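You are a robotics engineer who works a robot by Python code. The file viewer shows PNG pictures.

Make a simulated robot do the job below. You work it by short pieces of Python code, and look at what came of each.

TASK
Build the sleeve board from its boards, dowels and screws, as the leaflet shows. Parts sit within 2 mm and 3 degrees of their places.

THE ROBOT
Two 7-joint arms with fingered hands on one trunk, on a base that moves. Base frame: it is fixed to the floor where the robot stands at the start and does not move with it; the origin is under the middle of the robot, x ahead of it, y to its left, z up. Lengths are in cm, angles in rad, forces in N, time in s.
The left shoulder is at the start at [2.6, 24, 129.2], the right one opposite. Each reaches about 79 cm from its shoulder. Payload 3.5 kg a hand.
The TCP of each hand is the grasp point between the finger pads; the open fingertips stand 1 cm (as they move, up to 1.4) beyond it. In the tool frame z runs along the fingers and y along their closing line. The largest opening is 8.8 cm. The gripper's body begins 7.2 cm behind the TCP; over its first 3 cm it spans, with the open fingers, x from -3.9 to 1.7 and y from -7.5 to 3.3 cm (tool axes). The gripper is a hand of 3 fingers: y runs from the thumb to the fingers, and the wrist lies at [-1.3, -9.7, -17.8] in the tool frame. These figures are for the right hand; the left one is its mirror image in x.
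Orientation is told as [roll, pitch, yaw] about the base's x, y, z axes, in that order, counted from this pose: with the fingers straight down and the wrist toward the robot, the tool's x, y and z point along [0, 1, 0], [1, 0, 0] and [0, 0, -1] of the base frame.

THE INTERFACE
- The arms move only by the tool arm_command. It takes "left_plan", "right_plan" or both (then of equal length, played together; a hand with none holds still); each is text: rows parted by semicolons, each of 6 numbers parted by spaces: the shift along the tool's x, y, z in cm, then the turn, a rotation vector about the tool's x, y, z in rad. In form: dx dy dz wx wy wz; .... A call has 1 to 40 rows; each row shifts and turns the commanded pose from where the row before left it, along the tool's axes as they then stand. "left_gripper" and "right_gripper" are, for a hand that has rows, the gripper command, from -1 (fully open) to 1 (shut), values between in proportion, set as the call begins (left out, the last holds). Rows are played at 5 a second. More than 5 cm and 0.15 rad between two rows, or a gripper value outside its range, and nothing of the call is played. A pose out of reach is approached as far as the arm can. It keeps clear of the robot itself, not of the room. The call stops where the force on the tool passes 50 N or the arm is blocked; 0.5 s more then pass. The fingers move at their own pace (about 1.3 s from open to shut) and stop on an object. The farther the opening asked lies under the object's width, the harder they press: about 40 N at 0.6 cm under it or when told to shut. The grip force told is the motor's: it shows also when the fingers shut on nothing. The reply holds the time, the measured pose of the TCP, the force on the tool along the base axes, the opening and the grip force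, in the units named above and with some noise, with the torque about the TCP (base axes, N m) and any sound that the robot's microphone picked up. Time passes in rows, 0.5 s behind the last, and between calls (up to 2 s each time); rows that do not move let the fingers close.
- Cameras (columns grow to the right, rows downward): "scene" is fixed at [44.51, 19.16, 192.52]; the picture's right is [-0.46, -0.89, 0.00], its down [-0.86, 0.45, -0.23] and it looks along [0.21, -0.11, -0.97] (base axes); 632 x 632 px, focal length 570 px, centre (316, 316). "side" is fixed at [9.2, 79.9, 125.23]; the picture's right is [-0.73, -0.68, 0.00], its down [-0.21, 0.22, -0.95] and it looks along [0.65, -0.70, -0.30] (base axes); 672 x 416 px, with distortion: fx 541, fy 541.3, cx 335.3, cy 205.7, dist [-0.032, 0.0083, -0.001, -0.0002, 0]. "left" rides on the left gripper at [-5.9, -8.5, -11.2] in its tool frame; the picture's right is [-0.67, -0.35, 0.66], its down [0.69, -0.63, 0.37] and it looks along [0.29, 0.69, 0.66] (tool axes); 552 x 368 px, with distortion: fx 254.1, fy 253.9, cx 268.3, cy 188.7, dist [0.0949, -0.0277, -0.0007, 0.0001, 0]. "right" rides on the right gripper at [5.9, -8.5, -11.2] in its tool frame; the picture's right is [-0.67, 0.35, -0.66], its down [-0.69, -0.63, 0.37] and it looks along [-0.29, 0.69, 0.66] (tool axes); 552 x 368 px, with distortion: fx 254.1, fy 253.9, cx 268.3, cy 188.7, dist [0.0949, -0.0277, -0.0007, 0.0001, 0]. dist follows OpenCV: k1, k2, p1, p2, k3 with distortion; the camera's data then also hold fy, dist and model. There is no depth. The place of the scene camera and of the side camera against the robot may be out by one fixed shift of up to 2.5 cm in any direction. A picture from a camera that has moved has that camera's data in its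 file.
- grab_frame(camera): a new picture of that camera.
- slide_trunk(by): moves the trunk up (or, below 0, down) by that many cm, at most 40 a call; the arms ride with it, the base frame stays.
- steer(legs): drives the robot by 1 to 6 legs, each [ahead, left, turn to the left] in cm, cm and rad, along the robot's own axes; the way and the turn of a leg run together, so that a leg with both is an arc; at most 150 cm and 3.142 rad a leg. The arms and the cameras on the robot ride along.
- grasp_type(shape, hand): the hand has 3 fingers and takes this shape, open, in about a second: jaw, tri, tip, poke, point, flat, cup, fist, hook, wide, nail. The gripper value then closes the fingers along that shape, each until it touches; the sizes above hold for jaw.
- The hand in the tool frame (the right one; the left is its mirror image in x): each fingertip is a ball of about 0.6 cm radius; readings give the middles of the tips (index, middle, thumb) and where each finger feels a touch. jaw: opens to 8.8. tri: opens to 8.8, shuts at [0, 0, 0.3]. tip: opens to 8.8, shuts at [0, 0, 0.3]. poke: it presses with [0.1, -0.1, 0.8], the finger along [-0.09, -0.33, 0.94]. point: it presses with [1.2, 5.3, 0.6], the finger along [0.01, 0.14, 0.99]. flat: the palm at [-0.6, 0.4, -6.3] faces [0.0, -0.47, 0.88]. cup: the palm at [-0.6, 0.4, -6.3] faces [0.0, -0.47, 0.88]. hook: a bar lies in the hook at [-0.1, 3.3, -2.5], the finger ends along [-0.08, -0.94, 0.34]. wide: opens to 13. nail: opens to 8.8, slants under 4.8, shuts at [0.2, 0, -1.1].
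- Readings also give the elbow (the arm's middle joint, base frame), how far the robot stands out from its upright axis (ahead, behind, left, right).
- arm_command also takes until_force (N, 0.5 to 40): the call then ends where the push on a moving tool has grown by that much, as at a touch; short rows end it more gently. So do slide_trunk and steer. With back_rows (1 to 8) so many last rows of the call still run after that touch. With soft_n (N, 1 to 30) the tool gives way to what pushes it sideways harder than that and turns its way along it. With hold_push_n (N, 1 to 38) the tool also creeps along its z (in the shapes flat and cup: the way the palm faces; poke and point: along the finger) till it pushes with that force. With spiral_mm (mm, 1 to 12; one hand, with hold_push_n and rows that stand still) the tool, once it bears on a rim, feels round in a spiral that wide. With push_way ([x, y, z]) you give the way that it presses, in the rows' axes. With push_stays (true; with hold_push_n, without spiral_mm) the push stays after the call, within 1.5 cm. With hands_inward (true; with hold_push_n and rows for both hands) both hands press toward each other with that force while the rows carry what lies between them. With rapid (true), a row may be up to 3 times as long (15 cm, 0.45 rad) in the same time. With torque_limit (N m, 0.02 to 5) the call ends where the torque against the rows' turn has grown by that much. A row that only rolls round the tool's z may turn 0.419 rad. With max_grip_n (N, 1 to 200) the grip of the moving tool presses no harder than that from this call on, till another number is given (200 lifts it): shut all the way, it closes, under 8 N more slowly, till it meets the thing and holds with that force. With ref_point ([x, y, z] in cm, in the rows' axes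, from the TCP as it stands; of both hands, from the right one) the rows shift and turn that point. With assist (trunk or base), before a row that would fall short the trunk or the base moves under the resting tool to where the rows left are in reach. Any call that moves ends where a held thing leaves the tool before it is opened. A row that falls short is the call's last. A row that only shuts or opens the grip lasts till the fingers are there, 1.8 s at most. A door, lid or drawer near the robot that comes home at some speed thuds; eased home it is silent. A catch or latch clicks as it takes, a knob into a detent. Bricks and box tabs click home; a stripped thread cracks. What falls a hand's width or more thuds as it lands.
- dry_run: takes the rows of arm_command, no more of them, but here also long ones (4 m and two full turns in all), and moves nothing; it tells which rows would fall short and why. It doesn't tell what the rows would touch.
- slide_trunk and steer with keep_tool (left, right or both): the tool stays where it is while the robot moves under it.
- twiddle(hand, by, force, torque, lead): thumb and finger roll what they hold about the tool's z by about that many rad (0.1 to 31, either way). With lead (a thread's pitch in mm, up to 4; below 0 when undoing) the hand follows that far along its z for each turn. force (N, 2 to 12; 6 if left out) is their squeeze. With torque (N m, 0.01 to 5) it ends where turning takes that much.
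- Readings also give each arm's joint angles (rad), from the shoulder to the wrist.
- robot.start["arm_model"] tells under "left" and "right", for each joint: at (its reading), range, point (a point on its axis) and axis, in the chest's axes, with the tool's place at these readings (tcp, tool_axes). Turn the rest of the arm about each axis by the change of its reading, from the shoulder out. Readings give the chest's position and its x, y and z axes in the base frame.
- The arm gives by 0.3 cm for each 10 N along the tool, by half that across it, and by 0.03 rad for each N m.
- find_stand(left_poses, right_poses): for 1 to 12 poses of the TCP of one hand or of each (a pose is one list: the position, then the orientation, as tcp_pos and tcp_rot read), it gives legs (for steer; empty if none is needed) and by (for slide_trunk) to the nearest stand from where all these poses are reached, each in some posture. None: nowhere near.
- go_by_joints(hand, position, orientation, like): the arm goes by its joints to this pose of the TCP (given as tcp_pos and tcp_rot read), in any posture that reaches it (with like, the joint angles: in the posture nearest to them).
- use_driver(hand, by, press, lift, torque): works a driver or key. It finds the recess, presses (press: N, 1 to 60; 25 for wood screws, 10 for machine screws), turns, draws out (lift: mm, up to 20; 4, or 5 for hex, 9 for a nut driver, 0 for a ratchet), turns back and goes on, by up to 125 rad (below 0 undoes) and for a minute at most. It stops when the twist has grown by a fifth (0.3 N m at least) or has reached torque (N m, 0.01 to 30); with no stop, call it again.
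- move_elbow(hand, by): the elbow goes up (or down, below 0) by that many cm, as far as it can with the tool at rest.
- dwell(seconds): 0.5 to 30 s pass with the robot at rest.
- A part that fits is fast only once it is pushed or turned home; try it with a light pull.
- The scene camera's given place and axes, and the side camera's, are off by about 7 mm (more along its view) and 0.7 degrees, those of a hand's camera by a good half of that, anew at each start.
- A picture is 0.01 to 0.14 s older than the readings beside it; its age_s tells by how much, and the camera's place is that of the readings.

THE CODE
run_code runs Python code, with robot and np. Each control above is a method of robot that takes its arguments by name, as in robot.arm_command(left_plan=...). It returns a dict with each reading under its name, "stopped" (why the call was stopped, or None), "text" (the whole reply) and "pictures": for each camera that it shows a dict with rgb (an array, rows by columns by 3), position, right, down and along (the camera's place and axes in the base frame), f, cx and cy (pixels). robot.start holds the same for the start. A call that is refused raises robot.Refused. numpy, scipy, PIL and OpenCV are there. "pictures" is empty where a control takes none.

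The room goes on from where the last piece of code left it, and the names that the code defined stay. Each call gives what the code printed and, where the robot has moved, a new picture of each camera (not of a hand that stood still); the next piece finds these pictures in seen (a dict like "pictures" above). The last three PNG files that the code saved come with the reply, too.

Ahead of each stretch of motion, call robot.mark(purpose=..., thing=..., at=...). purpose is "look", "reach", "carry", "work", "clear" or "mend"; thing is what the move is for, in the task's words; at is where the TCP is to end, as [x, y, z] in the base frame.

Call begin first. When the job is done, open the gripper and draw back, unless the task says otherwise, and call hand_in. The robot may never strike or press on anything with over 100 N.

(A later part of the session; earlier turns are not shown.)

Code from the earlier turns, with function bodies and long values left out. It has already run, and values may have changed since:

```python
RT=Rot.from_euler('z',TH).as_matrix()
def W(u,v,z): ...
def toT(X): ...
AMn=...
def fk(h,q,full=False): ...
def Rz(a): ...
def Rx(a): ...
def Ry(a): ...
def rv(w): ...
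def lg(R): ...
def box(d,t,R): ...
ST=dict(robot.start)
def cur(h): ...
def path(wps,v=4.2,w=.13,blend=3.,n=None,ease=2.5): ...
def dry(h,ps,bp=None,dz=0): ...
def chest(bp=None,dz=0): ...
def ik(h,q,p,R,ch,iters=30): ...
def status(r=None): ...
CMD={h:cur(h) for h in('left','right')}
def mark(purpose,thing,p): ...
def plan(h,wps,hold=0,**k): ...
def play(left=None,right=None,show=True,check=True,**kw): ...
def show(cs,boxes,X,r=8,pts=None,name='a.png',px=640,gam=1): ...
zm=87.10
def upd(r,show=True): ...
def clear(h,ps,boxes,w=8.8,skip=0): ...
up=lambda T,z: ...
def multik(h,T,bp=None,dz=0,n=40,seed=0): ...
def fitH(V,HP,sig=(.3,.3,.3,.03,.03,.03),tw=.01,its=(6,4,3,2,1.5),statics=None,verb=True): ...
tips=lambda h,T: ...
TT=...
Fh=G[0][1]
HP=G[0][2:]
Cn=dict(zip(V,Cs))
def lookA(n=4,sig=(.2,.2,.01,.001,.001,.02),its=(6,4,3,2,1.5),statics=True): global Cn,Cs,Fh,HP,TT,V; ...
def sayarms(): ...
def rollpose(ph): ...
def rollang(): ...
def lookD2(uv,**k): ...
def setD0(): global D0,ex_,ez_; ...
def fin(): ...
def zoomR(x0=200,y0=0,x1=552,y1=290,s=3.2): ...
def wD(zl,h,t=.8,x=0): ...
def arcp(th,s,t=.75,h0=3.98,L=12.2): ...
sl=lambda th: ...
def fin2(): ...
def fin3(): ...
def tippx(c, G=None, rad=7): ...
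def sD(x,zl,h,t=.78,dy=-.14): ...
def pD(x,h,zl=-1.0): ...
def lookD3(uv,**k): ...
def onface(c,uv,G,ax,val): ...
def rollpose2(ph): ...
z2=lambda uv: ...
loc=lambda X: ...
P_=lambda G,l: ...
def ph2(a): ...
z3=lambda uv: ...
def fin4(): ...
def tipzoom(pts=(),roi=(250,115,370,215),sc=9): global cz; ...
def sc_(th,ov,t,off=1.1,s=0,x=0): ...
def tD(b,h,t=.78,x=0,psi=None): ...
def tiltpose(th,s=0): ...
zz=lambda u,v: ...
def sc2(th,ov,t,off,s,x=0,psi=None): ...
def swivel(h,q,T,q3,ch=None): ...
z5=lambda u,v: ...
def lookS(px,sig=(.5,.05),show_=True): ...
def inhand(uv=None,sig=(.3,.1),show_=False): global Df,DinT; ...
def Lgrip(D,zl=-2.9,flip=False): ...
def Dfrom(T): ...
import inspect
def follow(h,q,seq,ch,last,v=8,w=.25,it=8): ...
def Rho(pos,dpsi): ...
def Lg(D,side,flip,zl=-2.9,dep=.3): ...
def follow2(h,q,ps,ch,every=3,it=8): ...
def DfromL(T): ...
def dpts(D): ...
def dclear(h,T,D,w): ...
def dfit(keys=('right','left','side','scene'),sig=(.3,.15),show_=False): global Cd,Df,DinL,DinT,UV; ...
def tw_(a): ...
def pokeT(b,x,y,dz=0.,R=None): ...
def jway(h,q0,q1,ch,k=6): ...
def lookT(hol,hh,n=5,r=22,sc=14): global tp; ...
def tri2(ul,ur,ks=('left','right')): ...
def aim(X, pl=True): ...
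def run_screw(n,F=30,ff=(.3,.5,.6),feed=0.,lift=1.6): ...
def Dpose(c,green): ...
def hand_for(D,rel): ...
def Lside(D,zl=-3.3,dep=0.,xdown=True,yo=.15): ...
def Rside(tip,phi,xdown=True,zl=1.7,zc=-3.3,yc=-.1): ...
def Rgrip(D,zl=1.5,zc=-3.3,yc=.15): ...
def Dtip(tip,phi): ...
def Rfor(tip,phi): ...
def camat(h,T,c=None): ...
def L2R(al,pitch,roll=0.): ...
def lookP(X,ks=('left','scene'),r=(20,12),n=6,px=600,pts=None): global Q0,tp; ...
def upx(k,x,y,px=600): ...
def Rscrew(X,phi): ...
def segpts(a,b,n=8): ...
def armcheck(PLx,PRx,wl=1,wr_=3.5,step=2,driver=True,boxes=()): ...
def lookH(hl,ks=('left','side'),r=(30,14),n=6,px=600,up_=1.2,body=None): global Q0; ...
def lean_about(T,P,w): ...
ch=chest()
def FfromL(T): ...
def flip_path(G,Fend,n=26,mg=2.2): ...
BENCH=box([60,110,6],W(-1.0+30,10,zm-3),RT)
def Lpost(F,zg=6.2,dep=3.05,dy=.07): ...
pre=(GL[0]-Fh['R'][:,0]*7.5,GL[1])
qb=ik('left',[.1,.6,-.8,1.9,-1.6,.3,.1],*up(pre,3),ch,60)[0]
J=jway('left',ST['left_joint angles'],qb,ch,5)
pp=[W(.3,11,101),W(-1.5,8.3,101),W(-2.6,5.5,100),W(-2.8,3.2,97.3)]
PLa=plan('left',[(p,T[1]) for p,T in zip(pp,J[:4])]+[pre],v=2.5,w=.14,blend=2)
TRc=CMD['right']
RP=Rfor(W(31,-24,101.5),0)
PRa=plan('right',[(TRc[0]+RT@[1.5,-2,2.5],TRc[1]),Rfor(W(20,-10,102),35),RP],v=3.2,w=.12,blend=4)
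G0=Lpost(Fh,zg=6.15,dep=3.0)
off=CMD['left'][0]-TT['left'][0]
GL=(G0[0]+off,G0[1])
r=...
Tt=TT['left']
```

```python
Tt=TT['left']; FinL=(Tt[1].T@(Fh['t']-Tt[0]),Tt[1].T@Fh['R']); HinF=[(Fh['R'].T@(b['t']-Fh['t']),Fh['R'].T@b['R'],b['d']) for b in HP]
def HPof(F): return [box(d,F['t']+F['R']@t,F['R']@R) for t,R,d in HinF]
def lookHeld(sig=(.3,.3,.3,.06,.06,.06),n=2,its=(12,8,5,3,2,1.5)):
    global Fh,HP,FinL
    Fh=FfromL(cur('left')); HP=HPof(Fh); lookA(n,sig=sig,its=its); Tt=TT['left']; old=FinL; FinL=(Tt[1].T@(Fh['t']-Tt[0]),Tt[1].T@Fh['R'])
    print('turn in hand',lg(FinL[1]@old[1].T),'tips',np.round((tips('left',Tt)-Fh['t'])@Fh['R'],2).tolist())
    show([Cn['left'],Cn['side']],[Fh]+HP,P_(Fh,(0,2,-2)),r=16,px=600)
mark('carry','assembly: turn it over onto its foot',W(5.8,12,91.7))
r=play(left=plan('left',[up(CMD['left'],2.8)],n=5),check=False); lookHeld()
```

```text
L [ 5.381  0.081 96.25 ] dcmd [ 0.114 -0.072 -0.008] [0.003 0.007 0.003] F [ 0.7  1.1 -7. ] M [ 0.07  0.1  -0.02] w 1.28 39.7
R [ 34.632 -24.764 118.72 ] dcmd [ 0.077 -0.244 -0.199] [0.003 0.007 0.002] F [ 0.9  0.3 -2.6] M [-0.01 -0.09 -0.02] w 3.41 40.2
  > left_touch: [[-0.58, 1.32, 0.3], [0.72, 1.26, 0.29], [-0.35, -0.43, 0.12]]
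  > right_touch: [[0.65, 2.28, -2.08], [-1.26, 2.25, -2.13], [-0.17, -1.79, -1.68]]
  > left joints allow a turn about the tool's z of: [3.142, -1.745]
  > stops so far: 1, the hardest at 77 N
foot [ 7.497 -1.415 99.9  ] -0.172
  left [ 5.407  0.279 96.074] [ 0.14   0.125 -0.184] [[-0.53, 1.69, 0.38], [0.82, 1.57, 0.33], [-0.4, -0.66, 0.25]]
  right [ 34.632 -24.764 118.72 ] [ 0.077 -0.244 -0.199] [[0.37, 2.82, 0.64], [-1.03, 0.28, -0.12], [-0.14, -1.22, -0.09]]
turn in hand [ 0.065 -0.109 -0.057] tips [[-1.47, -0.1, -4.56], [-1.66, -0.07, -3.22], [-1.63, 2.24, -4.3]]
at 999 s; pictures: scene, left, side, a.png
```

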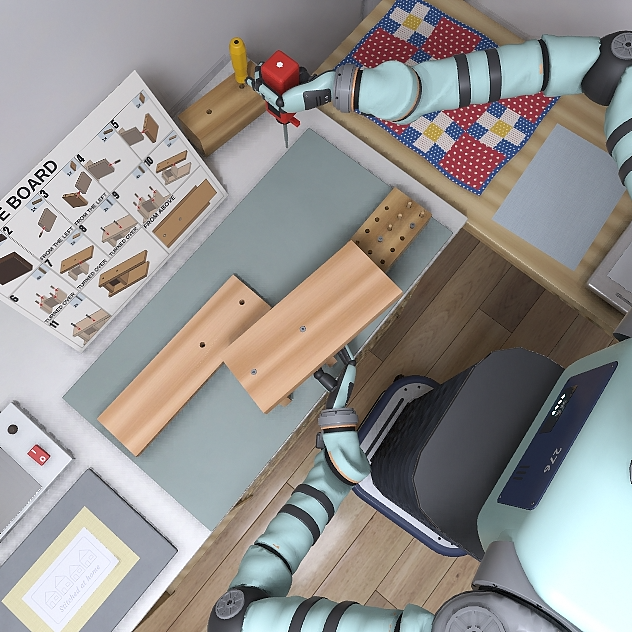

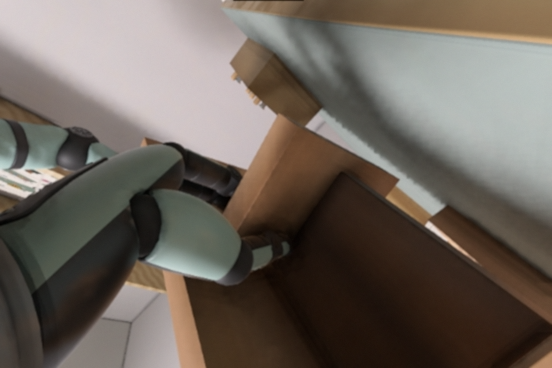

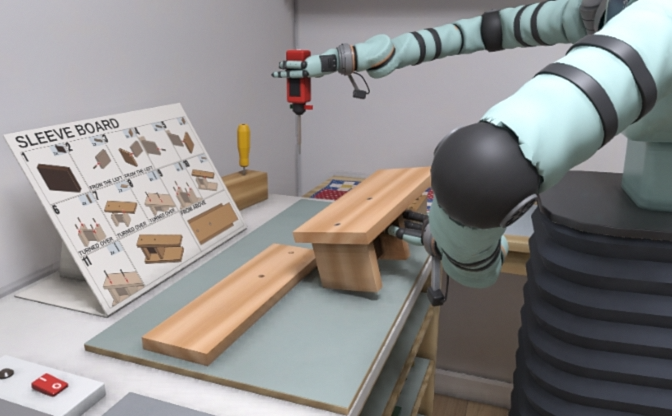

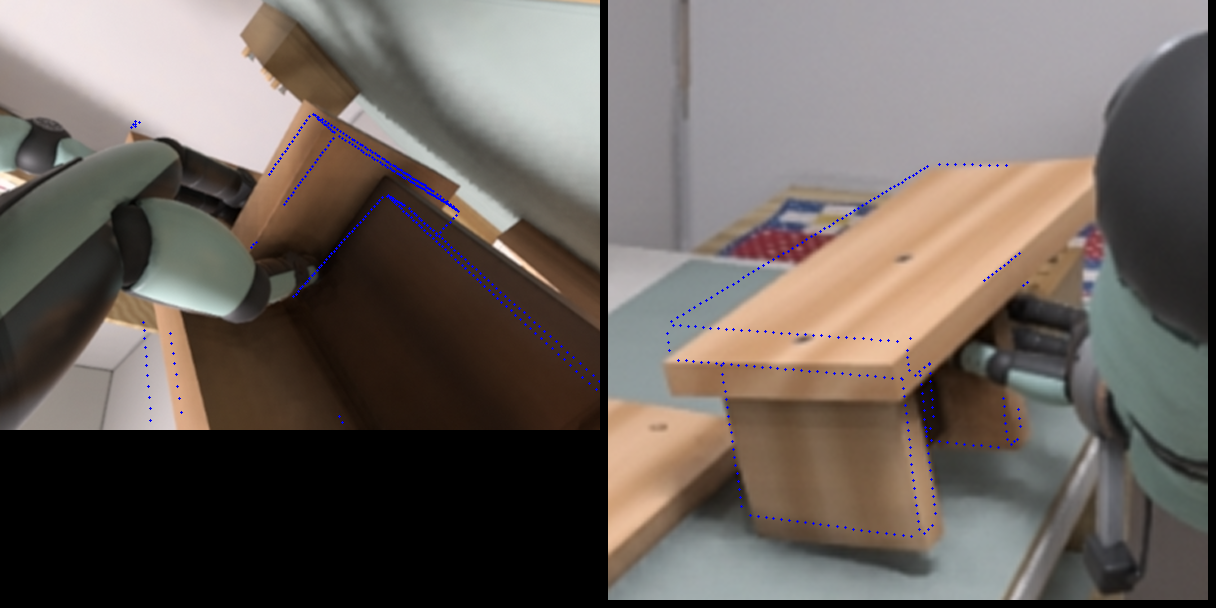

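```python
Tt=cur('left'); Pg=tips('left',Tt).mean(0); F0_=box(Fh['d'],W(6.987,-1.806,97.0+2.65),RT@Rz(-.235))
def tilted(F,w,P): M=rv(RT@np.array(w,float)); return box(F['d'],P+M@(F['t']-P),M@F['R'])
Fh=tilted(F0_,(-.17,.17,.04),Pg); HP=HPof(Fh); lookA(2,sig=(.4,.4,.4,.06,.06,.06),its=(8,5,3,2,1.5)); print(lg(Fh['R']@F0_['R'].T)@RT)
Tt=TT['left']; print('tips',np.round((tips('left',Tt)-Fh['t'])@Fh['R'],2).tolist())
cn=lambda b:b['t']+np.array([[x,y,z] for x in(-.5,.5) for y in(-.5,.5) for z in(-.5,.5)])*b['d']@b['R'].T
print('lowest',min(cn(b)[:,2].min() for b in HP)-zm)
show([Cn['left'],Cn['side']],[Fh]+HP,P_(Fh,(0,2,-2)),r=16,px=600)
```

```text
foot [ 7.755 -1.518 99.207] -0.203
  left [ 5.432  0.293 96.169] [ 0.166  0.14  -0.089] [[-0.53, 1.69, 0.38], [0.82, 1.57, 0.33], [-0.4, -0.66, 0.25]]
  right [ 34.632 -24.764 118.72 ] [ 0.077 -0.244 -0.199] [[0.37, 2.82, 0.64], [-1.03, 0.28, -0.12], [-0.14, -1.22, -0.09]]
[-0.083  0.204  0.043]
tips [[-1.52, 0.13, -3.93], [-1.81, 0.07, -2.61], [-1.76, 2.44, -3.54]]
lowest -0.08848574165514833
at 999 s; pictures: a.png
```

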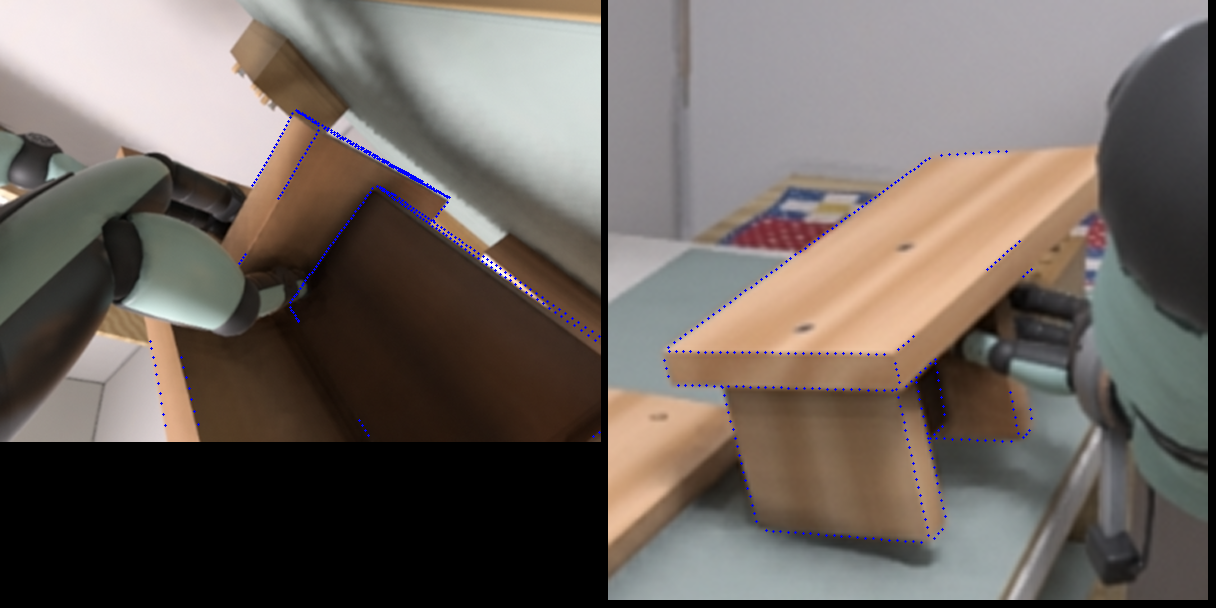

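```python
Tc=CMD['left']; Tt=TT['left']; off=Tc[0]-Tt[0]
Fn=box(Fh['d'],W(6.987,-1.806,97.0)+(Tt[0]-W(5.412,.342,93.311))-[0,0,.33],RT@Rz(-.215))
FinL=(Tc[1].T@(Fn['t']-Tt[0]),Tc[1].T@Fn['R'])
def lowest(T): F=FfromL(T); return min(cn(b)[:,2].min() for b in [F]+HPof(F))
Fend=box(Fh['d'],W(7.9,13.6,zm+.9),RT@Rz(-.06)@Rx(np.pi)); Te=hand_for(Fend,FinL); print(toT(Te[0]))
dR=lg(Te[1]@(Tc[1]@Rz(-np.pi)).T); print(dR@RT)
def flipT(th):
    s=th/180; R=rv(dR*s)@Tc[1]@Rz(-np.radians(th)); a=np.interp(th,[0,15,30,45,62,80,180],[0,.12,.36,.64,.92,1,1])
    p=Tt[0]+(Te[0]-Tt[0])*a; p[2]=0; mg=np.interp(th,[0,35,55,72,120,145,165,180],[.1,.1,.6,1.3,1.3,.6,.25,.15])
    p[2]=zm-lowest((p,R))+mg
    if th<30: p[2]=max(p[2],Tt[0][2])
    return p+off,R
ths=[2.5,8,15,22,29,36,43,50,57,64,71,78,85,90,92]
P1=[flipT(t) for t in ths]
for t,T in zip(ths,P1): print(t,np.round(toT(T[0]),1),end=' | ')
ths2=[95,101,108,115,122,129,136,143,150,156,162,167,172,176,179,180]; P2=[flipT(t) for t in ths2]
for t,T in zip(ths2,P2): print(t,np.round(toT(T[0]),1),end=' | ')
print(); clear('left',P1+P2,dict(bench=BENCH),w=1.8); follow2('left',ST['left_joint angles'],P1+P2,chest(),4); print(dry('left',P1+P2))
```

```text
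[ 5.801 11.96  91.372]
[0.001 0.005 0.06 ]
2.5 [ 5.3  0.4 96.3] | 8 [ 5.3  0.9 96.3] | 15 [ 5.3  1.6 96.6] | 22 [ 5.4  2.9 97.7] | 29 [ 5.4  4.2 98.6] | 36 [ 5.4  5.7 99.3] | 43 [  5.5   7.2 100.1] | 50 [  5.5   8.6 100.6] | 57 [  5.6   9.9 101. ] | 64 [  5.6  11.  101.3] | 71 [  5.6  11.4 101.4] | 78 [  5.6  11.7 101.1] | 85 [  5.6  11.8 101.7] | 90 [  5.6  11.8 101.9] | 92 [  5.6  11.8 102.1] | 95 [  5.6  11.8 102.3] | 101 [  5.6  11.8 102.5] | 108 [  5.6  11.8 102.6] | 115 [  5.6  11.8 102.5] | 122 [  5.6  11.8 102.1] | 129 [  5.6  11.8 101.4] | 136 [  5.6  11.8 100.5] | 143 [ 5.6 11.8 99.3] | 150 [ 5.6 11.8 98.1] | 156 [ 5.6 11.8 97. ] | 162 [ 5.6 11.8 95.7] | 167 [ 5.6 11.8 94.6] | 172 [ 5.6 11.8 93.5] | 176 [ 5.6 11.8 92.6] | 179 [ 5.6 11.8 91.9] | 180 [ 5.6 11.8 91.6] | 
left {'bench': (1.9, 'row', 2, 'pt', 15)}
0 [ 0.86  0.76 -1.79  1.87 -1.12 -1.06  1.09] dq 0.09 0.00 0.000 el [-13.  36. 114.] wr [-11.  13.  97.] tcp [ 5.  0. 96.]
4 [ 0.71  0.82 -1.68  1.8  -1.38 -1.27  1.73] dq 0.16 0.00 0.000 el [-17.  38. 112.] wr [-11.  16.  95.] tcp [ 5.  4. 99.]
8 [ 0.55  0.87 -1.51  1.76 -1.42 -1.52  2.32] dq 0.14 0.00 0.000 el [-21.  39. 111.] wr [-11.  19.  94.] tcp [  6.  10. 101.]
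12 [ 0.39  0.76 -1.32  1.71 -1.34 -1.69  2.76] dq 0.08 0.00 0.000 el [-24.  37. 107.] wr [-12.  16.  92.] tcp [  6.  12. 102.]
16 [ 0.31  0.68 -1.21  1.74 -1.29 -1.72  2.92] dq 0.06 0.00 0.000 el [-26.  36. 105.] wr [-12.  14.  93.] tcp [  6.  12. 103.]
20 [ 0.07  0.43 -0.91  1.72 -1.39 -1.55  3.  ] dq 0.10 0.55 0.169 el [-32.  29. 101.] wr [-13.   9.  93.] tcp [  6.  12. 101.]
24 [-0.13  0.14 -0.67  1.63 -1.53 -1.32  3.  ] dq 0.05 1.47 0.455 el [-37.  21.  99.] wr [-13.   6.  92.] tcp [ 6. 12. 97.]
28 [-0.2  -0.01 -0.55  1.56 -1.54 -1.16  3.  ] dq 0.04 2.11 0.658 el [-38.  17.  99.] wr [-13.   5.  91.] tcp [ 6. 12. 93.]
30 [-0.22 -0.04 -0.52  1.55 -1.56 -1.11  3.  ] dq 0.02 2.24 0.695 el [-39.  16.  99.] wr [-13.   5.  90.] tcp [ 6. 12. 92.]
left hand would fall short: row 20, 21, 22, 23, 24, 25, 26, 27, 28, 29, 30 (row 20: joint 7 at its end (1 is at the shoulder); short by 0.3 cm and 0.122 rad; another posture of the arm reaches the last pose; with assist the robot looks for a place from which the rows are in reach)
left fingertips at the last pose, as now bent (base frame): [[56.5, 23.5, 92.2], [56.5, 23.4, 90.8], [57.1, 21.2, 92.0]]
at 999 s; pictures: scene, side
```

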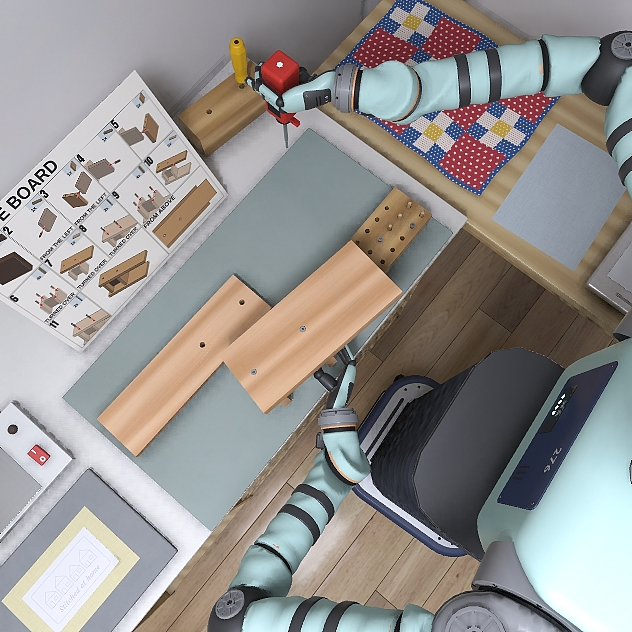

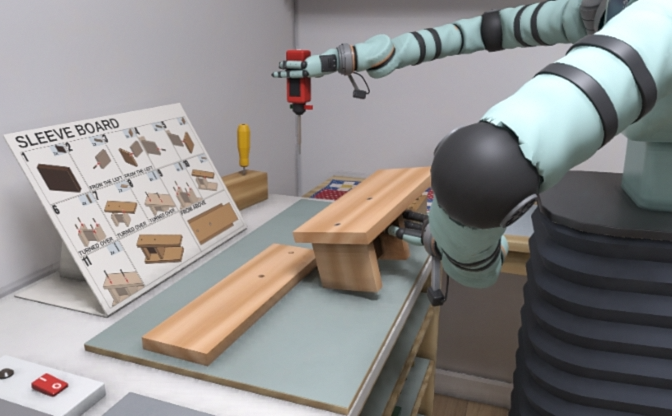

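```python
ch=chest()
def ikq(h,q,p,R,ch,j,val,iters=25):
    cp,cR=ch; p=cR.T@(p-cp); R=cR.T@R; q=np.array(q,float)
    for it in range(iters):
        p1,R1,ps,ax=fk(h,q,True); e=np.r_[(p-p1)/30,lg(R@R1.T),val-q[j]]; J=np.r_[np.cross(ax,p1-ps).T/30,ax.T,np.eye(7)[j:j+1]]
        dq=np.linalg.solve(J.T@J+1e-5*np.eye(7),J.T@e); q=q+dq*min(1,.2/(np.abs(dq).max()+1e-9))
    p1,R1,ps,ax=fk(h,q,True); return q,np.linalg.norm(p-p1),cp+cR@ps[3]
q=np.array(ST['left_joint angles']); Q={}
for q3 in np.arange(-1.8,-.19,.2):
    q,ep,el=ikq('left',q,*Tc,ch,2,q3); Q[round(q3,1)]=q; print(np.round(q,2),'%.2f'%ep,np.round(toT(el),1))
for k in(-1.0,-.8,-.6):
    print('from',k); follow2('left',Q[k],P1+P2,ch,5)
```

```text
[ 0.87  0.76 -1.8   1.88 -1.08 -1.05  1.02] 0.00 [-12.9  35.8 114.3]
[ 0.7   0.78 -1.6   1.88 -1.21 -0.85  0.93] 0.00 [-16.3  36.9 111.7]
[ 0.54  0.77 -1.4   1.88 -1.35 -0.66  0.85] 0.00 [-19.9  37.2 109.2]
[ 0.38  0.72 -1.2   1.88 -1.5  -0.46  0.79] 0.00 [-23.6  36.6 106.7]
[ 0.22  0.64 -1.    1.87 -1.77 -0.25  0.84] 0.00 [-27.5  34.9 104.2]
[ 0.07  0.52 -0.8   1.87 -3.19 -0.08  2.04] 0.00 [-31.5  31.9 101.8]
[-0.07  0.34 -0.6   1.86 -4.44 -0.3   3.25] 0.00 [-35.3  27.2 100. ]
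[-0.19  0.12 -0.4   1.85 -4.6  -0.61  3.38] 0.00 [-38.2  20.7  99. ]
[-0.27 -0.15 -0.2   1.85 -4.66 -0.95  3.42] 0.00 [-39.3  13.1  99.6]
from -1.0
0 [ 0.25  0.67 -1.05  1.86 -1.79 -0.34  0.97] dq 0.13 0.00 0.000 el [-27.  36. 105.] wr [-11.  13.  97.] tcp [ 5.  0. 96.]
5 [ 0.31  0.78 -1.16  1.79 -1.88 -0.93  1.92] dq 0.16 0.00 0.000 el [-26.  38. 107.] wr [-11.  17.  95.] tcp [ 5.  6. 99.]
10 [ 0.2   0.74 -1.04  1.72 -1.76 -1.3   2.57] dq 0.10 0.00 0.000 el [-28.  37. 106.] wr [-11.  18.  93.] tcp [  6.  11. 101.]
15 [ 0.13  0.61 -0.97  1.72 -1.63 -1.42  2.83] dq 0.03 0.00 0.000 el [-30.  34. 103.] wr [-12.  15.  93.] tcp [  6.  12. 102.]
20 [ 0.01  0.37 -0.83  1.71 -1.5  -1.45  3.  ] dq 0.06 0.51 0.157 el [-33.  28. 100.] wr [-13.   9.  93.] tcp [  6.  12. 101.]
25 [-0.15  0.09 -0.63  1.61 -1.54 -1.28  3.  ] dq 0.04 1.67 0.519 el [-37.  19.  99.] wr [-13.   5.  92.] tcp [ 6. 12. 96.]
30 [-0.22 -0.04 -0.52  1.55 -1.56 -1.11  3.  ] dq 0.02 2.24 0.695 el [-39.  16.  99.] wr [-13.   5.  90.] tcp [ 6. 12. 92.]
from -0.8
0 [ 0.08  0.53 -0.82  1.85 -2.86 -0.13  1.79] dq 0.33 0.00 0.001 el [-31.  32. 102.] wr [-11.  13.  97.] tcp [ 5.  0. 96.]
5 [ 0.09  0.64 -0.84  1.78 -2.38 -0.69  2.16] dq 0.11 0.00 0.000 el [-31.  35. 104.] wr [-11.  17.  95.] tcp [ 5.  6. 99.]
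10 [ 0.04  0.62 -0.8   1.72 -2.08 -1.1   2.66] dq 0.08 0.00 0.000 el [-33.  34. 103.] wr [-11.  18.  93.] tcp [  6.  11. 101.]
15 [ 0.01  0.51 -0.79  1.72 -1.87 -1.24  2.87] dq 0.03 0.00 0.000 el [-33.  32. 102.] wr [-12.  15.  93.] tcp [  6.  12. 102.]
20 [-0.04  0.33 -0.77  1.71 -1.6  -1.37  3.  ] dq 0.06 0.50 0.156 el [-34.  26. 100.] wr [-13.   9.  93.] tcp [  6.  12. 101.]
25 [-0.15  0.09 -0.63  1.61 -1.54 -1.27  3.  ] dq 0.04 1.67 0.519 el [-37.  19.  99.] wr [-13.   5.  92.] tcp [ 6. 12. 96.]
30 [-0.22 -0.04 -0.52  1.55 -1.56 -1.11  3.  ] dq 0.02 2.24 0.695 el [-39.  16.  99.] wr [-13.   5.  90.] tcp [ 6. 12. 92.]
from -0.6
0 [ 0.08  0.53 -0.82  1.85 -2.86 -0.13  1.8 ] dq 1.58 0.04 0.015 el [-31.  32. 102.] wr [-11.  13.  97.] tcp [ 5.  0. 96.]
5 [ 0.09  0.63 -0.84  1.78 -2.39 -0.69  2.16] dq 0.11 0.00 0.000 el [-31.  35. 104.] wr [-11.  17.  95.] tcp [ 5.  6. 99.]
10 [ 0.04  0.61 -0.8   1.72 -2.08 -1.1   2.66] dq 0.08 0.00 0.000 el [-33.  34. 103.] wr [-11.  18.  93.] tcp [  6.  11. 101.]
15 [ 0.01  0.5  -0.78  1.72 -1.88 -1.24  2.87] dq 0.03 0.00 0.000 el [-33.  32. 102.] wr [-12.  15.  93.] tcp [  6.  12. 102.]
20 [-0.04  0.33 -0.77  1.71 -1.6  -1.37  3.  ] dq 0.06 0.50 0.156 el [-34.  26. 100.] wr [-13.   9.  93.] tcp [  6.  12. 101.]
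25 [-0.15  0.09 -0.63  1.61 -1.54 -1.27  3.  ] dq 0.04 1.67 0.519 el [-37.  19.  99.] wr [-13.   5.  92.] tcp [ 6. 12. 96.]
30 [-0.22 -0.04 -0.52  1.55 -1.56 -1.11  3.  ] dq 0.02 2.24 0.695 el [-39.  16.  99.] wr [-13.   5.  90.] tcp [ 6. 12. 92.]
at 999 s; pictures: none, as the robot has not moved
```

```python
Pl=np.array([0,.47,.25])
def nod(T,a):   # turn the hand about the pinch line; a>0: fingers point further down at the start
    P=T[0]+T[1]@Pl; R=T[1]@Ry(-a); return P-R@Pl,R
print(nod(Tc,.2)[1][:,2]@RT)
for a in(.06,.1,.14,.2,.3):
    q=np.array(ST['left_joint angles']); T=nod(Tc,a); q=ik('left',q,*T,ch)[0]; print('nod',a)
    for q3 in np.arange(-1.6,-.39,.1):
        q,ep,el=ikq('left',q,*T,ch,2,q3)
        if q3>-1.15: print('   ',np.round(q,2),'%.2f'%ep,np.round(toT(el),1))
for dz in(0,9):
    print('dz',dz); multik('left',P2[-1],None,dz,n=30)
```

```text
[ 0.967 -0.164 -0.196]
nod 0.06
    [ 0.31  0.7  -1.1   1.91 -1.37 -0.33  0.59] 0.00 [-25.2  36.3 105.8]
    [ 0.23  0.66 -1.    1.91 -1.42 -0.22  0.52] 0.00 [-27.2  35.3 104.5]
    [ 0.15  0.6  -0.9   1.91 -1.43 -0.1   0.42] 0.00 [-29.2  34.  103.3]
    [ 0.08  0.53 -0.8   1.9  -1.92  0.02  0.77] 0.00 [-31.2  32.3 102.1]
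    [ 0.    0.45 -0.7   1.9  -1.7   0.16  0.41] 0.00 [-33.2  30.1 101. ]
    [-0.06  0.35 -0.6   1.9  -1.76  0.3   0.31] 0.00 [-35.1  27.5 100. ]
    [-0.13  0.24 -0.5   1.89 -1.83  0.46  0.22] 0.00 [-36.8  24.4  99.4]
    [-0.18  0.12 -0.4   1.89 -1.92  0.62  0.12] 0.00 [-38.1  20.8  99. ]
nod 0.1
    [ 0.32  0.71 -1.1   1.94 -1.19 -0.32  0.45] 0.00 [-24.9  36.5 106.1]
    [ 0.24  0.67 -1.    1.93 -1.14 -0.21  0.28] 0.00 [-26.9  35.5 104.7]
    [ 0.16  0.61 -0.9   1.93 -0.86 -0.11 -0.12] 0.00 [-29.   34.2 103.4]
    [ 0.09  0.54 -0.8   1.93  0.53 -0.08 -1.59] 0.00 [-31.   32.5 102.2]
    [ 0.01  0.46 -0.7   1.92  1.2  -0.18 -2.29] 0.00 [-33.   30.3 101. ]
    [-0.06  0.36 -0.6   1.92  1.36 -0.32 -2.46] 0.00 [-34.9  27.7 100.1]
    [-0.12  0.25 -0.5   1.91  1.42 -0.48 -2.53] 0.00 [-36.6  24.5  99.4]
    [-0.18  0.12 -0.4   1.91  1.44 -0.64 -2.58] 0.00 [-38.   20.8  99. ]
nod 0.14
    [ 0.33  0.72 -1.1   1.96 -1.01 -0.32  0.3 ] 0.00 [-24.6  36.7 106.4]
    [ 0.25  0.67 -1.    1.95 -0.87 -0.22  0.05] 0.00 [-26.6  35.7 105. ]
    [ 0.17  0.62 -0.9   1.95 -0.44 -0.14 -0.48] 0.00 [-28.6  34.4 103.6]
    [ 0.1   0.55 -0.8   1.95  0.44 -0.14 -1.44] 0.00 [-30.7  32.7 102.3]
    [ 0.02  0.46 -0.7   1.94  0.99 -0.23 -2.02] 0.00 [-32.7  30.6 101.1]
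    [-0.05  0.36 -0.6   1.94  1.21 -0.36 -2.26] 0.00 [-34.7  27.9 100.1]
    [-0.12  0.25 -0.5   1.94  1.31 -0.5  -2.38] 0.00 [-36.4  24.6  99.4]
    [-0.17  0.12 -0.4   1.93  1.36 -0.67 -2.46] 0.00 [-37.8  20.9  99. ]
nod 0.2
    [ 0.35  0.73 -1.1   1.99 -0.73 -0.33  0.1 ] 0.00 [-24.1  37.  106.8]
    [ 0.27  0.69 -1.    1.98 -0.52 -0.25 -0.22] 0.00 [-26.1  36.  105.3]
    [ 0.19  0.63 -0.9   1.98 -0.11 -0.21 -0.72] 0.00 [-28.1  34.7 103.9]
    [ 0.11  0.56 -0.8   1.98  0.43 -0.22 -1.32] 0.00 [-30.2  33.  102.6]
    [ 0.04  0.47 -0.7   1.97  0.83 -0.3  -1.76] 0.00 [-32.2  30.8 101.3]
    [-0.04  0.37 -0.6   1.97  1.05 -0.42 -2.02] 0.00 [-34.2  28.1 100.2]
    [-0.1   0.26 -0.5   1.96  1.18 -0.56 -2.18] 0.00 [-36.   24.8  99.4]
    [-0.16  0.12 -0.4   1.96  1.25 -0.71 -2.28] 0.00 [-37.5  21.   99. ]
nod 0.3
    [ 0.39  0.75 -1.1   2.03 -0.34 -0.38 -0.16] 0.00 [-23.1  37.3 107.5]
    [ 0.31  0.7  -1.    2.02 -0.11 -0.34 -0.47] 0.00 [-25.   36.4 106. ]
    [ 0.23  0.65 -0.9   2.02  0.18 -0.34 -0.84] 0.00 [-27.1  35.2 104.5]
    [ 0.15  0.57 -0.8   2.02  0.48 -0.37 -1.2 ] 0.00 [-29.1  33.5 103. ]
    [ 0.07  0.49 -0.7   2.01  0.73 -0.44 -1.5 ] 0.00 [-31.2  31.3 101.6]
    [-0.    0.38 -0.6   2.01  0.91 -0.54 -1.73] 0.00 [-33.2  28.5 100.3]
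    [-0.07  0.26 -0.5   2.    1.04 -0.66 -1.9 ] 0.00 [-35.1  25.1  99.4]
    [-0.14  0.13 -0.4   2.    1.12 -0.81 -2.03] 0.00 [-36.6  21.2  98.9]
dz 0
   [ 0.34  0.4  -1.29  1.55  1.31  2.13 -0.41] elbow [-24.  28. 102.] wrist [-13.   4.  90.]
   [ 0.28  0.38 -1.22  1.55 -0.48 -2.04 -2.17] elbow [-26.  28. 101.] wrist [-13.   4.  90.]
   [-0.3  -0.27 -0.31  1.52  0.7   0.86  0.18] elbow [-39.   9. 101.] wrist [-13.   4.  90.]
dz 9
   [ 0.4   0.23 -1.45  1.05  1.45  2.07 -0.03] elbow [-22.  23. 110.] wrist [-13.   4.  90.]
   [ 0.24  0.19 -1.17  1.04 -0.7  -1.84 -1.96] elbow [-26.  22. 109.] wrist [-13.   4.  90.]
   [-0.1  -0.23 -0.24  1.02  0.49  1.13  0.43] elbow [-34.  11. 109.] wrist [-13.   4.  90.]
   [ 0.75  0.15 -2.12  1.04  0.74 -2.47 -1.16] elbow [-14.  20. 114.] wrist [-13.   4.  90.]
at 999 s; pictures: none, as the robot has not moved
```

```python
import inspect
status()
print(AMn['left']['rng'])
print('Tc',toT(Tc[0]),Tc[1].T@RT); print('CMD',toT(CMD['left'][0]),CMD['left'][1].T@RT); print('Pl',Pl,'off',off,'dR',dR)
print(len(P1),len(P2))
for i,T in enumerate(P1+P2):
    print(i,np.round(toT(T[0]),1),'ang %.0f'%np.degrees(np.linalg.norm(lg(Tc[1].T@T[1]))),'low %.2f'%(lowest(T)-zm))
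print(ST['left_joint angles'])
```

```text
L [ 5.381  0.081 96.25 ] dcmd [ 0.114 -0.072 -0.008] [0.003 0.007 0.003] F [ 0.7  1.1 -7. ] M [ 0.07  0.1  -0.02] w 1.28 39.7
R [ 34.632 -24.764 118.72 ] dcmd [ 0.077 -0.244 -0.199] [0.003 0.007 0.002] F [ 0.9  0.3 -2.6] M [-0.01 -0.09 -0.02] w 3.41 40.2
[[-1.152  2.967]
 [-0.401  2.566]
 [-2.566  2.566]
 [ 0.035  2.513]
 [-2.862  2.862]
 [-2.862  2.862]
 [-3.002  3.002]]
Tc [ 5.267  0.154 96.258] [[-0.002  0.003  1.   ]
 [-0.167 -0.986  0.002]
 [ 0.986 -0.167  0.002]]
CMD [ 5.267  0.154 96.258] [[-0.002  0.003  1.   ]
 [-0.167 -0.986  0.002]
 [ 0.986 -0.167  0.002]]
Pl [0.   0.47 0.25] off [-0.098 -0.193  0.089] dR [-0.001  0.005  0.06 ]
15 16
0 [ 5.3  0.4 96.3] ang 3 low 2.10
1 [ 5.3  0.9 96.3] ang 8 low 1.07
2 [ 5.3  1.6 96.6] ang 15 low 0.19
3 [ 5.4  2.9 97.7] ang 22 low 0.19
4 [ 5.4  4.2 98.6] ang 29 low 0.19
5 [ 5.4  5.7 99.3] ang 36 low 0.21
6 [  5.5   7.2 100.1] ang 43 low 0.39
7 [  5.5   8.6 100.6] ang 50 low 0.56
8 [  5.6   9.9 101. ] ang 57 low 0.77
9 [  5.6  11.  101.3] ang 64 low 1.06
10 [  5.6  11.4 101.4] ang 71 low 1.35
11 [  5.6  11.7 101.1] ang 78 low 1.39
12 [  5.6  11.8 101.7] ang 85 low 1.39
13 [  5.6  11.8 101.9] ang 90 low 1.39
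14 [  5.6  11.8 102.1] ang 92 low 1.39
15 [  5.6  11.8 102.3] ang 95 low 1.39
16 [  5.6  11.8 102.5] ang 101 low 1.39
17 [  5.6  11.8 102.6] ang 108 low 1.39
18 [  5.6  11.8 102.5] ang 115 low 1.39
19 [  5.6  11.8 102.1] ang 122 low 1.33
20 [  5.6  11.8 101.4] ang 129 low 1.14
21 [  5.6  11.8 100.5] ang 136 low 0.94
22 [ 5.6 11.8 99.3] ang 143 low 0.75
23 [ 5.6 11.8 98.1] ang 150 low 0.60
24 [ 5.6 11.8 97. ] ang 156 low 0.50
25 [ 5.6 11.8 95.7] ang 162 low 0.39
26 [ 5.6 11.8 94.6] ang 167 low 0.33
27 [ 5.6 11.8 93.5] ang 172 low 0.29
28 [ 5.6 11.8 92.6] ang 176 low 0.27
29 [ 5.6 11.8 91.9] ang 179 low 0.25
30 [ 5.6 11.8 91.6] ang 180 low 0.24
[0.874, 0.757, -1.803, 1.897, -1.052, -1.054, 1.005]
at 999 s; pictures: none, as the robot has not moved
```

```python
ch=chest()
def selfm(T,q,q3s):
    for v in q3s:
        q,e,el=ikq('left',q,*T,ch,2,v,8)
    return q,e,el
q0=np.array(ST['left_joint angles'])
for a in (0.06,.12,.2):
    Tn=nod(Tc,a); q,_,_,_,_=ik('left',q0,*Tn,ch,10)
    print('nod',a)
    for v0,v1 in ((q[2],-1.2),(-1.2,-1.0),(-1.0,-.8),(-.8,-.6),(-.6,-.45)):
        q,e,el=selfm(Tn,q,np.linspace(v0,v1,30)); print('   ',np.round(q,2),round(e,2),np.round(toT(el)))
        if v1==-.6: qs=q
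    ths=np.linspace(0,180,61); PP=[nod(flipT(t),a*max(0,1-t/60)) for t in ths]
    follow2('left',qs,PP,ch,every=5)
```

```text
nod 0.06
    [ 0.39  0.74 -1.2   1.92 -1.32 -0.43  0.65] 0.0 [-23.  37. 107.]
    [ 0.23  0.66 -1.    1.91 -1.42 -0.22  0.52] 0.0 [-27.  35. 105.]
    [ 0.08  0.53 -0.8   1.9   1.22 -0.03 -2.34] 0.0 [-31.  32. 102.]
    [-0.06  0.35 -0.6   1.9   1.54 -0.3  -2.68] 0.0 [-35.  28. 100.]
    [-0.16  0.18 -0.45  1.89  1.54 -0.54 -2.7 ] 0.0 [-37.  23.  99.]
0 [-0.06  0.36 -0.6   1.9   1.54 -0.3  -2.68] dq 0.00 0.00 0.000 el [-35.  28. 100.] wr [-11.  13.  99.] tcp [ 5.  0. 96.]
5 [-0.18  0.16 -0.39  1.81  2.07 -0.61 -2.98] dq 0.06 0.00 0.000 el [-38.  22.  99.] wr [-11.  14.  96.] tcp [ 5.  2. 97.]
10 [-0.23  0.03 -0.22  1.79  2.26 -0.85 -2.86] dq 0.04 0.00 0.000 el [-39.  19.  99.] wr [-11.  16.  95.] tcp [ 5.  4. 99.]
15 [-0.24 -0.06 -0.08  1.76  2.42 -1.01 -2.7 ] dq 0.03 0.00 0.000 el [-39.  16.  99.] wr [-11.  18.  94.] tcp [  6.   8. 100.]
20 [-0.25 -0.15  0.03  1.72  2.56 -1.1  -2.55] dq 0.03 0.00 0.000 el [-39.  14.  99.] wr [-11.  19.  93.] tcp [  6.  11. 101.]
25 [-0.25 -0.25  0.09  1.68  2.66 -1.15 -2.41] dq 0.02 0.00 0.000 el [-38.  11. 100.] wr [-11.  18.  92.] tcp [  6.  12. 101.]
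30 [-0.27 -0.36  0.11  1.69  2.71 -1.11 -2.3 ] dq 0.02 0.00 0.000 el [-38.   8. 101.] wr [-12.  15.  92.] tcp [  6.  12. 102.]
35 [-0.31 -0.4   0.06  1.71  2.82 -1.   -2.27] dq 0.03 0.15 0.008 el [-39.   7. 102.] wr [-12.  13.  93.] tcp [  6.  12. 103.]
40 [-0.35 -0.4   0.03  1.71  2.86 -0.92 -2.22] dq 0.02 1.34 0.127 el [-40.   6. 102.] wr [-13.  12.  92.] tcp [  6.  12. 102.]
45 [-0.37 -0.4   0.05  1.68  2.86 -0.88 -2.12] dq 0.02 2.96 0.269 el [-40.   6. 102.] wr [-14.  13.  91.] tcp [  6.  12. 101.]
50 [-0.38 -0.4   0.1   1.63  2.86 -0.82 -2.  ] dq 0.02 4.49 0.383 el [-40.   6. 102.] wr [-16.  13.  89.] tcp [ 6. 12. 98.]
55 [-0.36 -0.4   0.15  1.6   2.86 -0.73 -1.88] dq 0.02 6.14 0.461 el [-40.   7. 102.] wr [-16.  15.  88.] tcp [ 6. 12. 95.]
60 [-0.34 -0.4   0.22  1.57  2.86 -0.6  -1.75] dq 0.03 8.16 0.503 el [-40.   7. 102.] wr [-16.  16.  87.] tcp [ 6. 12. 92.]
nod 0.12
    [ 0.41  0.75 -1.2   1.95 -1.12 -0.41  0.5 ] 0.0 [-23.  37. 108.]
    [ 0.25  0.67 -1.    1.94 -1.   -0.22  0.16] 0.0 [-27.  36. 105.]
    [ 0.09  0.54 -0.8   1.94  0.47 -0.11 -1.5 ] 0.0 [-31.  33. 102.]
    [-0.05  0.36 -0.6   1.93  1.28 -0.34 -2.36] 0.0 [-35.  28. 100.]
    [-0.15  0.19 -0.45  1.92  1.38 -0.57 -2.49] 0.0 [-37.  23.  99.]
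0 [-0.05  0.37 -0.6   1.93  1.27 -0.33 -2.35] dq 0.00 0.00 0.000 el [-35.  28. 100.] wr [-10.  13. 100.] tcp [ 5.  0. 96.]
5 [-0.15  0.23 -0.44  1.84  2.03 -0.52 -2.91] dq 0.07 0.00 0.000 el [-37.  24.  99.] wr [-10.  14.  97.] tcp [ 5.  2. 97.]
10 [-0.22  0.08 -0.25  1.81  2.25 -0.8  -2.83] dq 0.05 0.00 0.000 el [-39.  20.  99.] wr [-11.  17.  96.] tcp [ 5.  4. 99.]
15 [-0.24 -0.03 -0.1   1.77  2.43 -0.98 -2.7 ] dq 0.03 0.00 0.000 el [-39.  17.  99.] wr [-11.  18.  95.] tcp [  6.   8. 100.]
20 [-0.25 -0.14  0.02  1.72  2.57 -1.09 -2.56] dq 0.03 0.00 0.000 el [-39.  14.  99.] wr [-11.  19.  93.] tcp [  6.  11. 101.]
25 [-0.25 -0.25  0.09  1.68  2.66 -1.14 -2.42] dq 0.02 0.00 0.000 el [-38.  11. 100.] wr [-11.  18.  92.] tcp [  6.  12. 101.]
30 [-0.27 -0.35  0.11  1.69  2.71 -1.11 -2.3 ] dq 0.02 0.00 0.000 el [-38.   8. 101.] wr [-12.  15.  92.] tcp [  6.  12. 102.]
35 [-0.31 -0.4   0.06  1.71  2.82 -1.   -2.27] dq 0.03 0.15 0.008 el [-39.   7. 102.] wr [-12.  13.  93.] tcp [  6.  12. 103.]
40 [-0.35 -0.4   0.03  1.71  2.86 -0.92 -2.22] dq 0.02 1.34 0.127 el [-40.   6. 102.] wr [-13.  12.  92.] tcp [  6.  12. 102.]
45 [-0.37 -0.4   0.05  1.68  2.86 -0.88 -2.12] dq 0.02 2.96 0.269 el [-40.   6. 102.] wr [-14.  13.  91.] tcp [  6.  12. 101.]
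50 [-0.38 -0.4   0.1   1.63  2.86 -0.82 -2.  ] dq 0.02 4.49 0.383 el [-40.   6. 102.] wr [-16.  13.  89.] tcp [ 6. 12. 98.]
55 [-0.36 -0.4   0.15  1.6   2.86 -0.73 -1.88] dq 0.02 6.14 0.461 el [-40.   7. 102.] wr [-16.  15.  88.] tcp [ 6. 12. 95.]
60 [-0.34 -0.4   0.22  1.57  2.86 -0.6  -1.75] dq 0.03 8.16 0.503 el [-40.   7. 102.] wr [-16.  16.  87.] tcp [ 6. 12. 92.]
nod 0.2
    [ 0.44  0.77 -1.2   1.99 -0.84 -0.41  0.31] 0.0 [-22.  38. 108.]
    [ 0.27  0.69 -1.    1.98 -0.52 -0.25 -0.22] 0.0 [-26.  36. 105.]
    [ 0.11  0.56 -0.8   1.98  0.43 -0.22 -1.32] 0.0 [-30.  33. 103.]
    [-0.04  0.37 -0.6   1.97  1.05 -0.42 -2.02] 0.0 [-34.  28. 100.]
    [-0.13  0.19 -0.45  1.96  1.22 -0.63 -2.24] 0.0 [-37.  23.  99.]
0 [-0.03  0.37 -0.6   1.97  1.05 -0.41 -2.02] dq 0.00 0.00 0.000 el [-34.  28. 100.] wr [-10.  13. 101.] tcp [ 5.  0. 96.]
5 [ 0.31  0.75 -1.1   1.89  1.18  0.4  -2.04] dq 0.10 0.00 0.000 el [-25.  37. 107.] wr [-10.  15.  98.] tcp [ 5.  2. 97.]
10 [ 0.37  0.82 -1.2   1.85  0.92  0.76 -1.75] dq 0.06 0.00 0.000 el [-24.  39. 108.] wr [-10.  17.  96.] tcp [ 5.  4. 99.]
15 [ 0.34  0.84 -1.2   1.8   0.78  1.04 -1.58] dq 0.05 0.00 0.000 el [-25.  39. 108.] wr [-11.  19.  95.] tcp [  6.   8. 100.]
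20 [ 0.3   0.81 -1.16  1.75  0.71  1.28 -1.47] dq 0.04 0.00 0.000 el [-26.  39. 108.] wr [-11.  19.  93.] tcp [  6.  11. 101.]
25 [ 0.27  0.76 -1.15  1.71  0.7   1.44 -1.35] dq 0.03 0.00 0.000 el [-27.  38. 106.] wr [-11.  18.  92.] tcp [  6.  12. 101.]
30 [ 0.25  0.69 -1.13  1.72  0.74  1.54 -1.26] dq 0.02 0.00 0.000 el [-27.  36. 105.] wr [-12.  15.  92.] tcp [  6.  12. 102.]
35 [ 0.22  0.63 -1.1   1.74  0.79  1.63 -1.18] dq 0.02 0.00 0.000 el [-28.  34. 104.] wr [-12.  13.  93.] tcp [  6.  12. 103.]
40 [ 0.21  0.56 -1.09  1.74  0.85  1.72 -1.09] dq 0.02 0.00 0.000 el [-28.  33. 103.] wr [-12.  10.  93.] tcp [  6.  12. 102.]
45 [ 0.19  0.49 -1.08  1.7   0.91  1.8  -0.96] dq 0.03 0.00 0.000 el [-28.  31. 102.] wr [-13.   8.  93.] tcp [  6.  12. 101.]
50 [ 0.19  0.42 -1.09  1.66  0.99  1.87 -0.79] dq 0.03 0.00 0.000 el [-28.  29. 101.] wr [-13.   6.  92.] tcp [ 6. 12. 98.]
55 [ 0.19  0.38 -1.1   1.6   1.11  1.92 -0.6 ] dq 0.04 0.00 0.000 el [-28.  28. 101.] wr [-13.   5.  91.] tcp [ 6. 12. 95.]
60 [ 0.21  0.35 -1.13  1.55  1.28  1.92 -0.36] dq 0.05 0.00 0.000 el [-27.  27. 100.] wr [-13.   4.  90.] tcp [ 6. 12. 92.]
at 999 s; pictures: none, as the robot has not moved
```

```python
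for q3 in (-1.8,-1.5,-1.3,-1.15):
    q,e,el=selfm(Tc,q0,np.linspace(q0[2],q3,30)); print('q3',q3,np.round(q,2),np.round(toT(el)))
    for t in np.linspace(0,180,61):
        q,e,el=ikq('left',q,*flipT(t),ch,2,q3,8)
        if t%20==0 or t%30==0: print('    ',t,np.round(q,2),round(e,2),np.round(toT(el)))
print(dry('left',P1+P2))
```

```text
q3 -1.8 [ 0.87  0.76 -1.8   1.88 -1.08 -1.05  1.02] [-13.  36. 114.]
     0.0 [ 0.87  0.76 -1.8   1.88 -1.08 -1.05  1.02] 0.0 [-13.  36. 114.]
     30.0 [ 0.81  0.8  -1.8   1.8  -1.26 -1.4   1.78] 0.0 [-15.  37. 114.]
     60.0 [ 0.77  0.85 -1.8   1.76 -1.12 -1.84  2.46] 0.0 [-16.  39. 114.]
     90.0 [ 0.75  0.75 -1.8   1.72 -0.72 -2.27  3.06] 0.0 [-15.  36. 112.]
     120.0 [ 0.77  0.64 -1.8   1.74 -0.07 -2.78  3.83] 0.0 [-14.  33. 111.]
     150.0 [ 0.76  0.5  -1.8   1.66  0.8  -3.31  4.9 ] 1.44 [-14.  30. 109.]
     180.0 [ 0.74  0.41 -1.8   1.55  0.68 -2.83  5.04] 0.0 [-14.  27. 107.]
q3 -1.5 [ 0.62  0.78 -1.5   1.88 -1.28 -0.76  0.88] [-18.  37. 110.]
     0.0 [ 0.62  0.78 -1.5   1.88 -1.28 -0.76  0.88] 0.0 [-18.  37. 110.]
     30.0 [ 0.58  0.82 -1.5   1.8  -1.54 -1.12  1.73] 0.0 [-20.  38. 111.]
     60.0 [ 0.54  0.87 -1.5   1.76 -1.4  -1.56  2.39] 0.0 [-21.  40. 111.]
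     90.0 [ 0.52  0.77 -1.5   1.72 -1.1  -1.92  2.88] 0.0 [-21.  37. 109.]
     120.0 [ 0.53  0.65 -1.5   1.75 -0.69 -2.24  3.36] 0.0 [-20.  34. 107.]
     150.0 [ 0.52  0.52 -1.5   1.66 -0.25 -2.48  3.98] 0.0 [-19.  31. 105.]
     180.0 [ 0.5   0.43 -1.5   1.55 -0.01 -2.39  4.47] 0.0 [-20.  29. 104.]
q3 -1.3 [ 0.46  0.75 -1.3   1.88 -1.42 -0.56  0.82] [-22.  37. 108.]
     0.0 [ 0.46  0.75 -1.3   1.88 -1.42 -0.56  0.82] 0.0 [-22.  37. 108.]
     30.0 [ 0.42  0.8  -1.3   1.8  -1.73 -0.95  1.75] 0.0 [-23.  38. 108.]
     60.0 [ 0.4   0.84 -1.3   1.76 -1.59 -1.39  2.37] 0.0 [-24.  39. 109.]
     90.0 [ 0.37  0.74 -1.3   1.72 -1.31 -1.72  2.81] 0.0 [-24.  37. 107.]
     120.0 [ 0.37  0.63 -1.3   1.74 -0.97 -1.98  3.21] 0.0 [-24.  34. 105.]
     150.0 [ 0.35  0.49 -1.3   1.66 -0.62 -2.17  3.72] 0.0 [-24.  31. 103.]
     180.0 [ 0.34  0.41 -1.3   1.55 -0.36 -2.14  4.2 ] 0.0 [-24.  28. 102.]
q3 -1.15 [ 0.34  0.71 -1.15  1.88 -1.55 -0.41  0.79] [-25.  36. 106.]
     0.0 [ 0.34  0.71 -1.15  1.88 -1.55 -0.41  0.79] 0.0 [-25.  36. 106.]
     30.0 [ 0.31  0.76 -1.15  1.8  -1.91 -0.82  1.79] 0.0 [-26.  38. 107.]
     60.0 [ 0.29  0.81 -1.15  1.75 -1.74 -1.27  2.39] 0.0 [-27.  39. 107.]
     90.0 [ 0.26  0.7  -1.15  1.72 -1.47 -1.57  2.79] 0.0 [-27.  36. 105.]
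     120.0 [ 0.25  0.58 -1.15  1.74 -1.16 -1.79  3.13] 0.0 [-27.  33. 103.]
     150.0 [ 0.23  0.45 -1.15  1.66 -0.86 -1.96  3.59] 0.0 [-27.  30. 102.]
     180.0 [ 0.22  0.36 -1.15  1.55 -0.59 -1.95  4.05] 0.0 [-27.  27. 101.]
left hand would fall short: row 20, 21, 22, 23, 24, 25, 26, 27, 28, 29, 30 (row 20: joint 7 at its end (1 is at the shoulder); short by 0.3 cm and 0.122 rad; another posture of the arm reaches the last pose; with assist the robot looks for a place from which the rows are in reach)
left fingertips at the last pose, as now bent (base frame): [[56.5, 23.5, 92.2], [56.5, 23.4, 90.8], [57.1, 21.2, 92.0]]
at 999 s; pictures: scene, side
```

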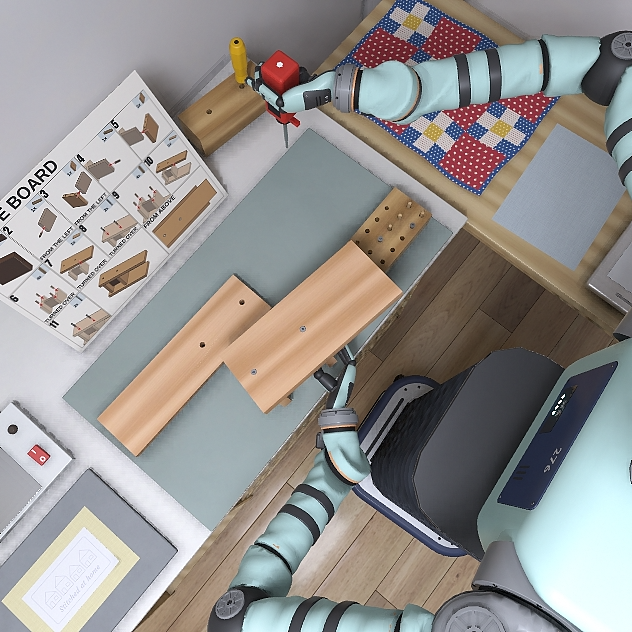

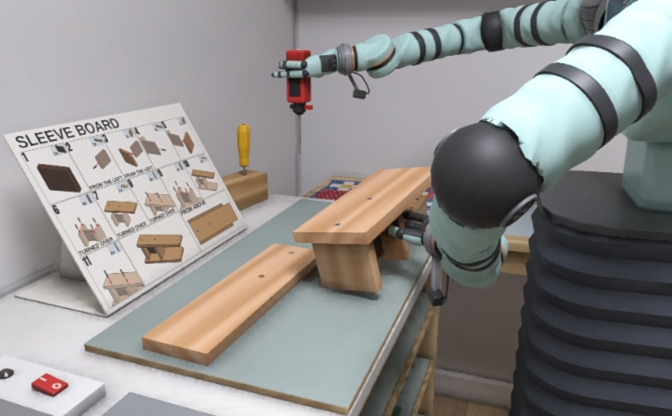

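```python
Tn=nod(Tc,.2)
mark('carry','assembly, turned right side up',Te[0])
r=play(left=plan('left',[Tn],w=.07))
print(ST['left_joint angles'],toT(np.array(ST['left_elbow'])) if 'left_elbow' in ST else [k for k in ST if 'elbow' in k])
```

```text
L [ 5.229  0.005 96.34 ] dcmd [-0.043 -0.148  0.033] [-0.001  0.003 -0.004] F [ 1.2 -0.6 -6.5] M [ 0.05  0.12 -0.1 ] w 1.25 40.5
R [ 34.624 -24.783 118.72 ] dcmd [ 0.069 -0.263 -0.199] [0.003 0.007 0.002] F [ 0.2 -1.2 -2.8] M [-0.03 -0.13  0.02] w 3.41 40.1
  > left_touch: [[-0.66, 1.44, 0.28], [0.77, 1.35, 0.32], [-0.14, -0.4, 0.18]]
  > right_touch: [[0.62, 2.34, -2.16], [-1.35, 2.19, -2.08], [-0.09, -1.78, -1.75]]
  > left joints allow a turn about the tool's z of: [2.269, -2.269]
  > stops so far: 1, the hardest at 77 N
[0.962, 0.805, -1.813, 2.002, -0.833, -0.939, 0.939] [-11.577  36.564 116.73 ]
at 1000 s; pictures: scene, left, side
```

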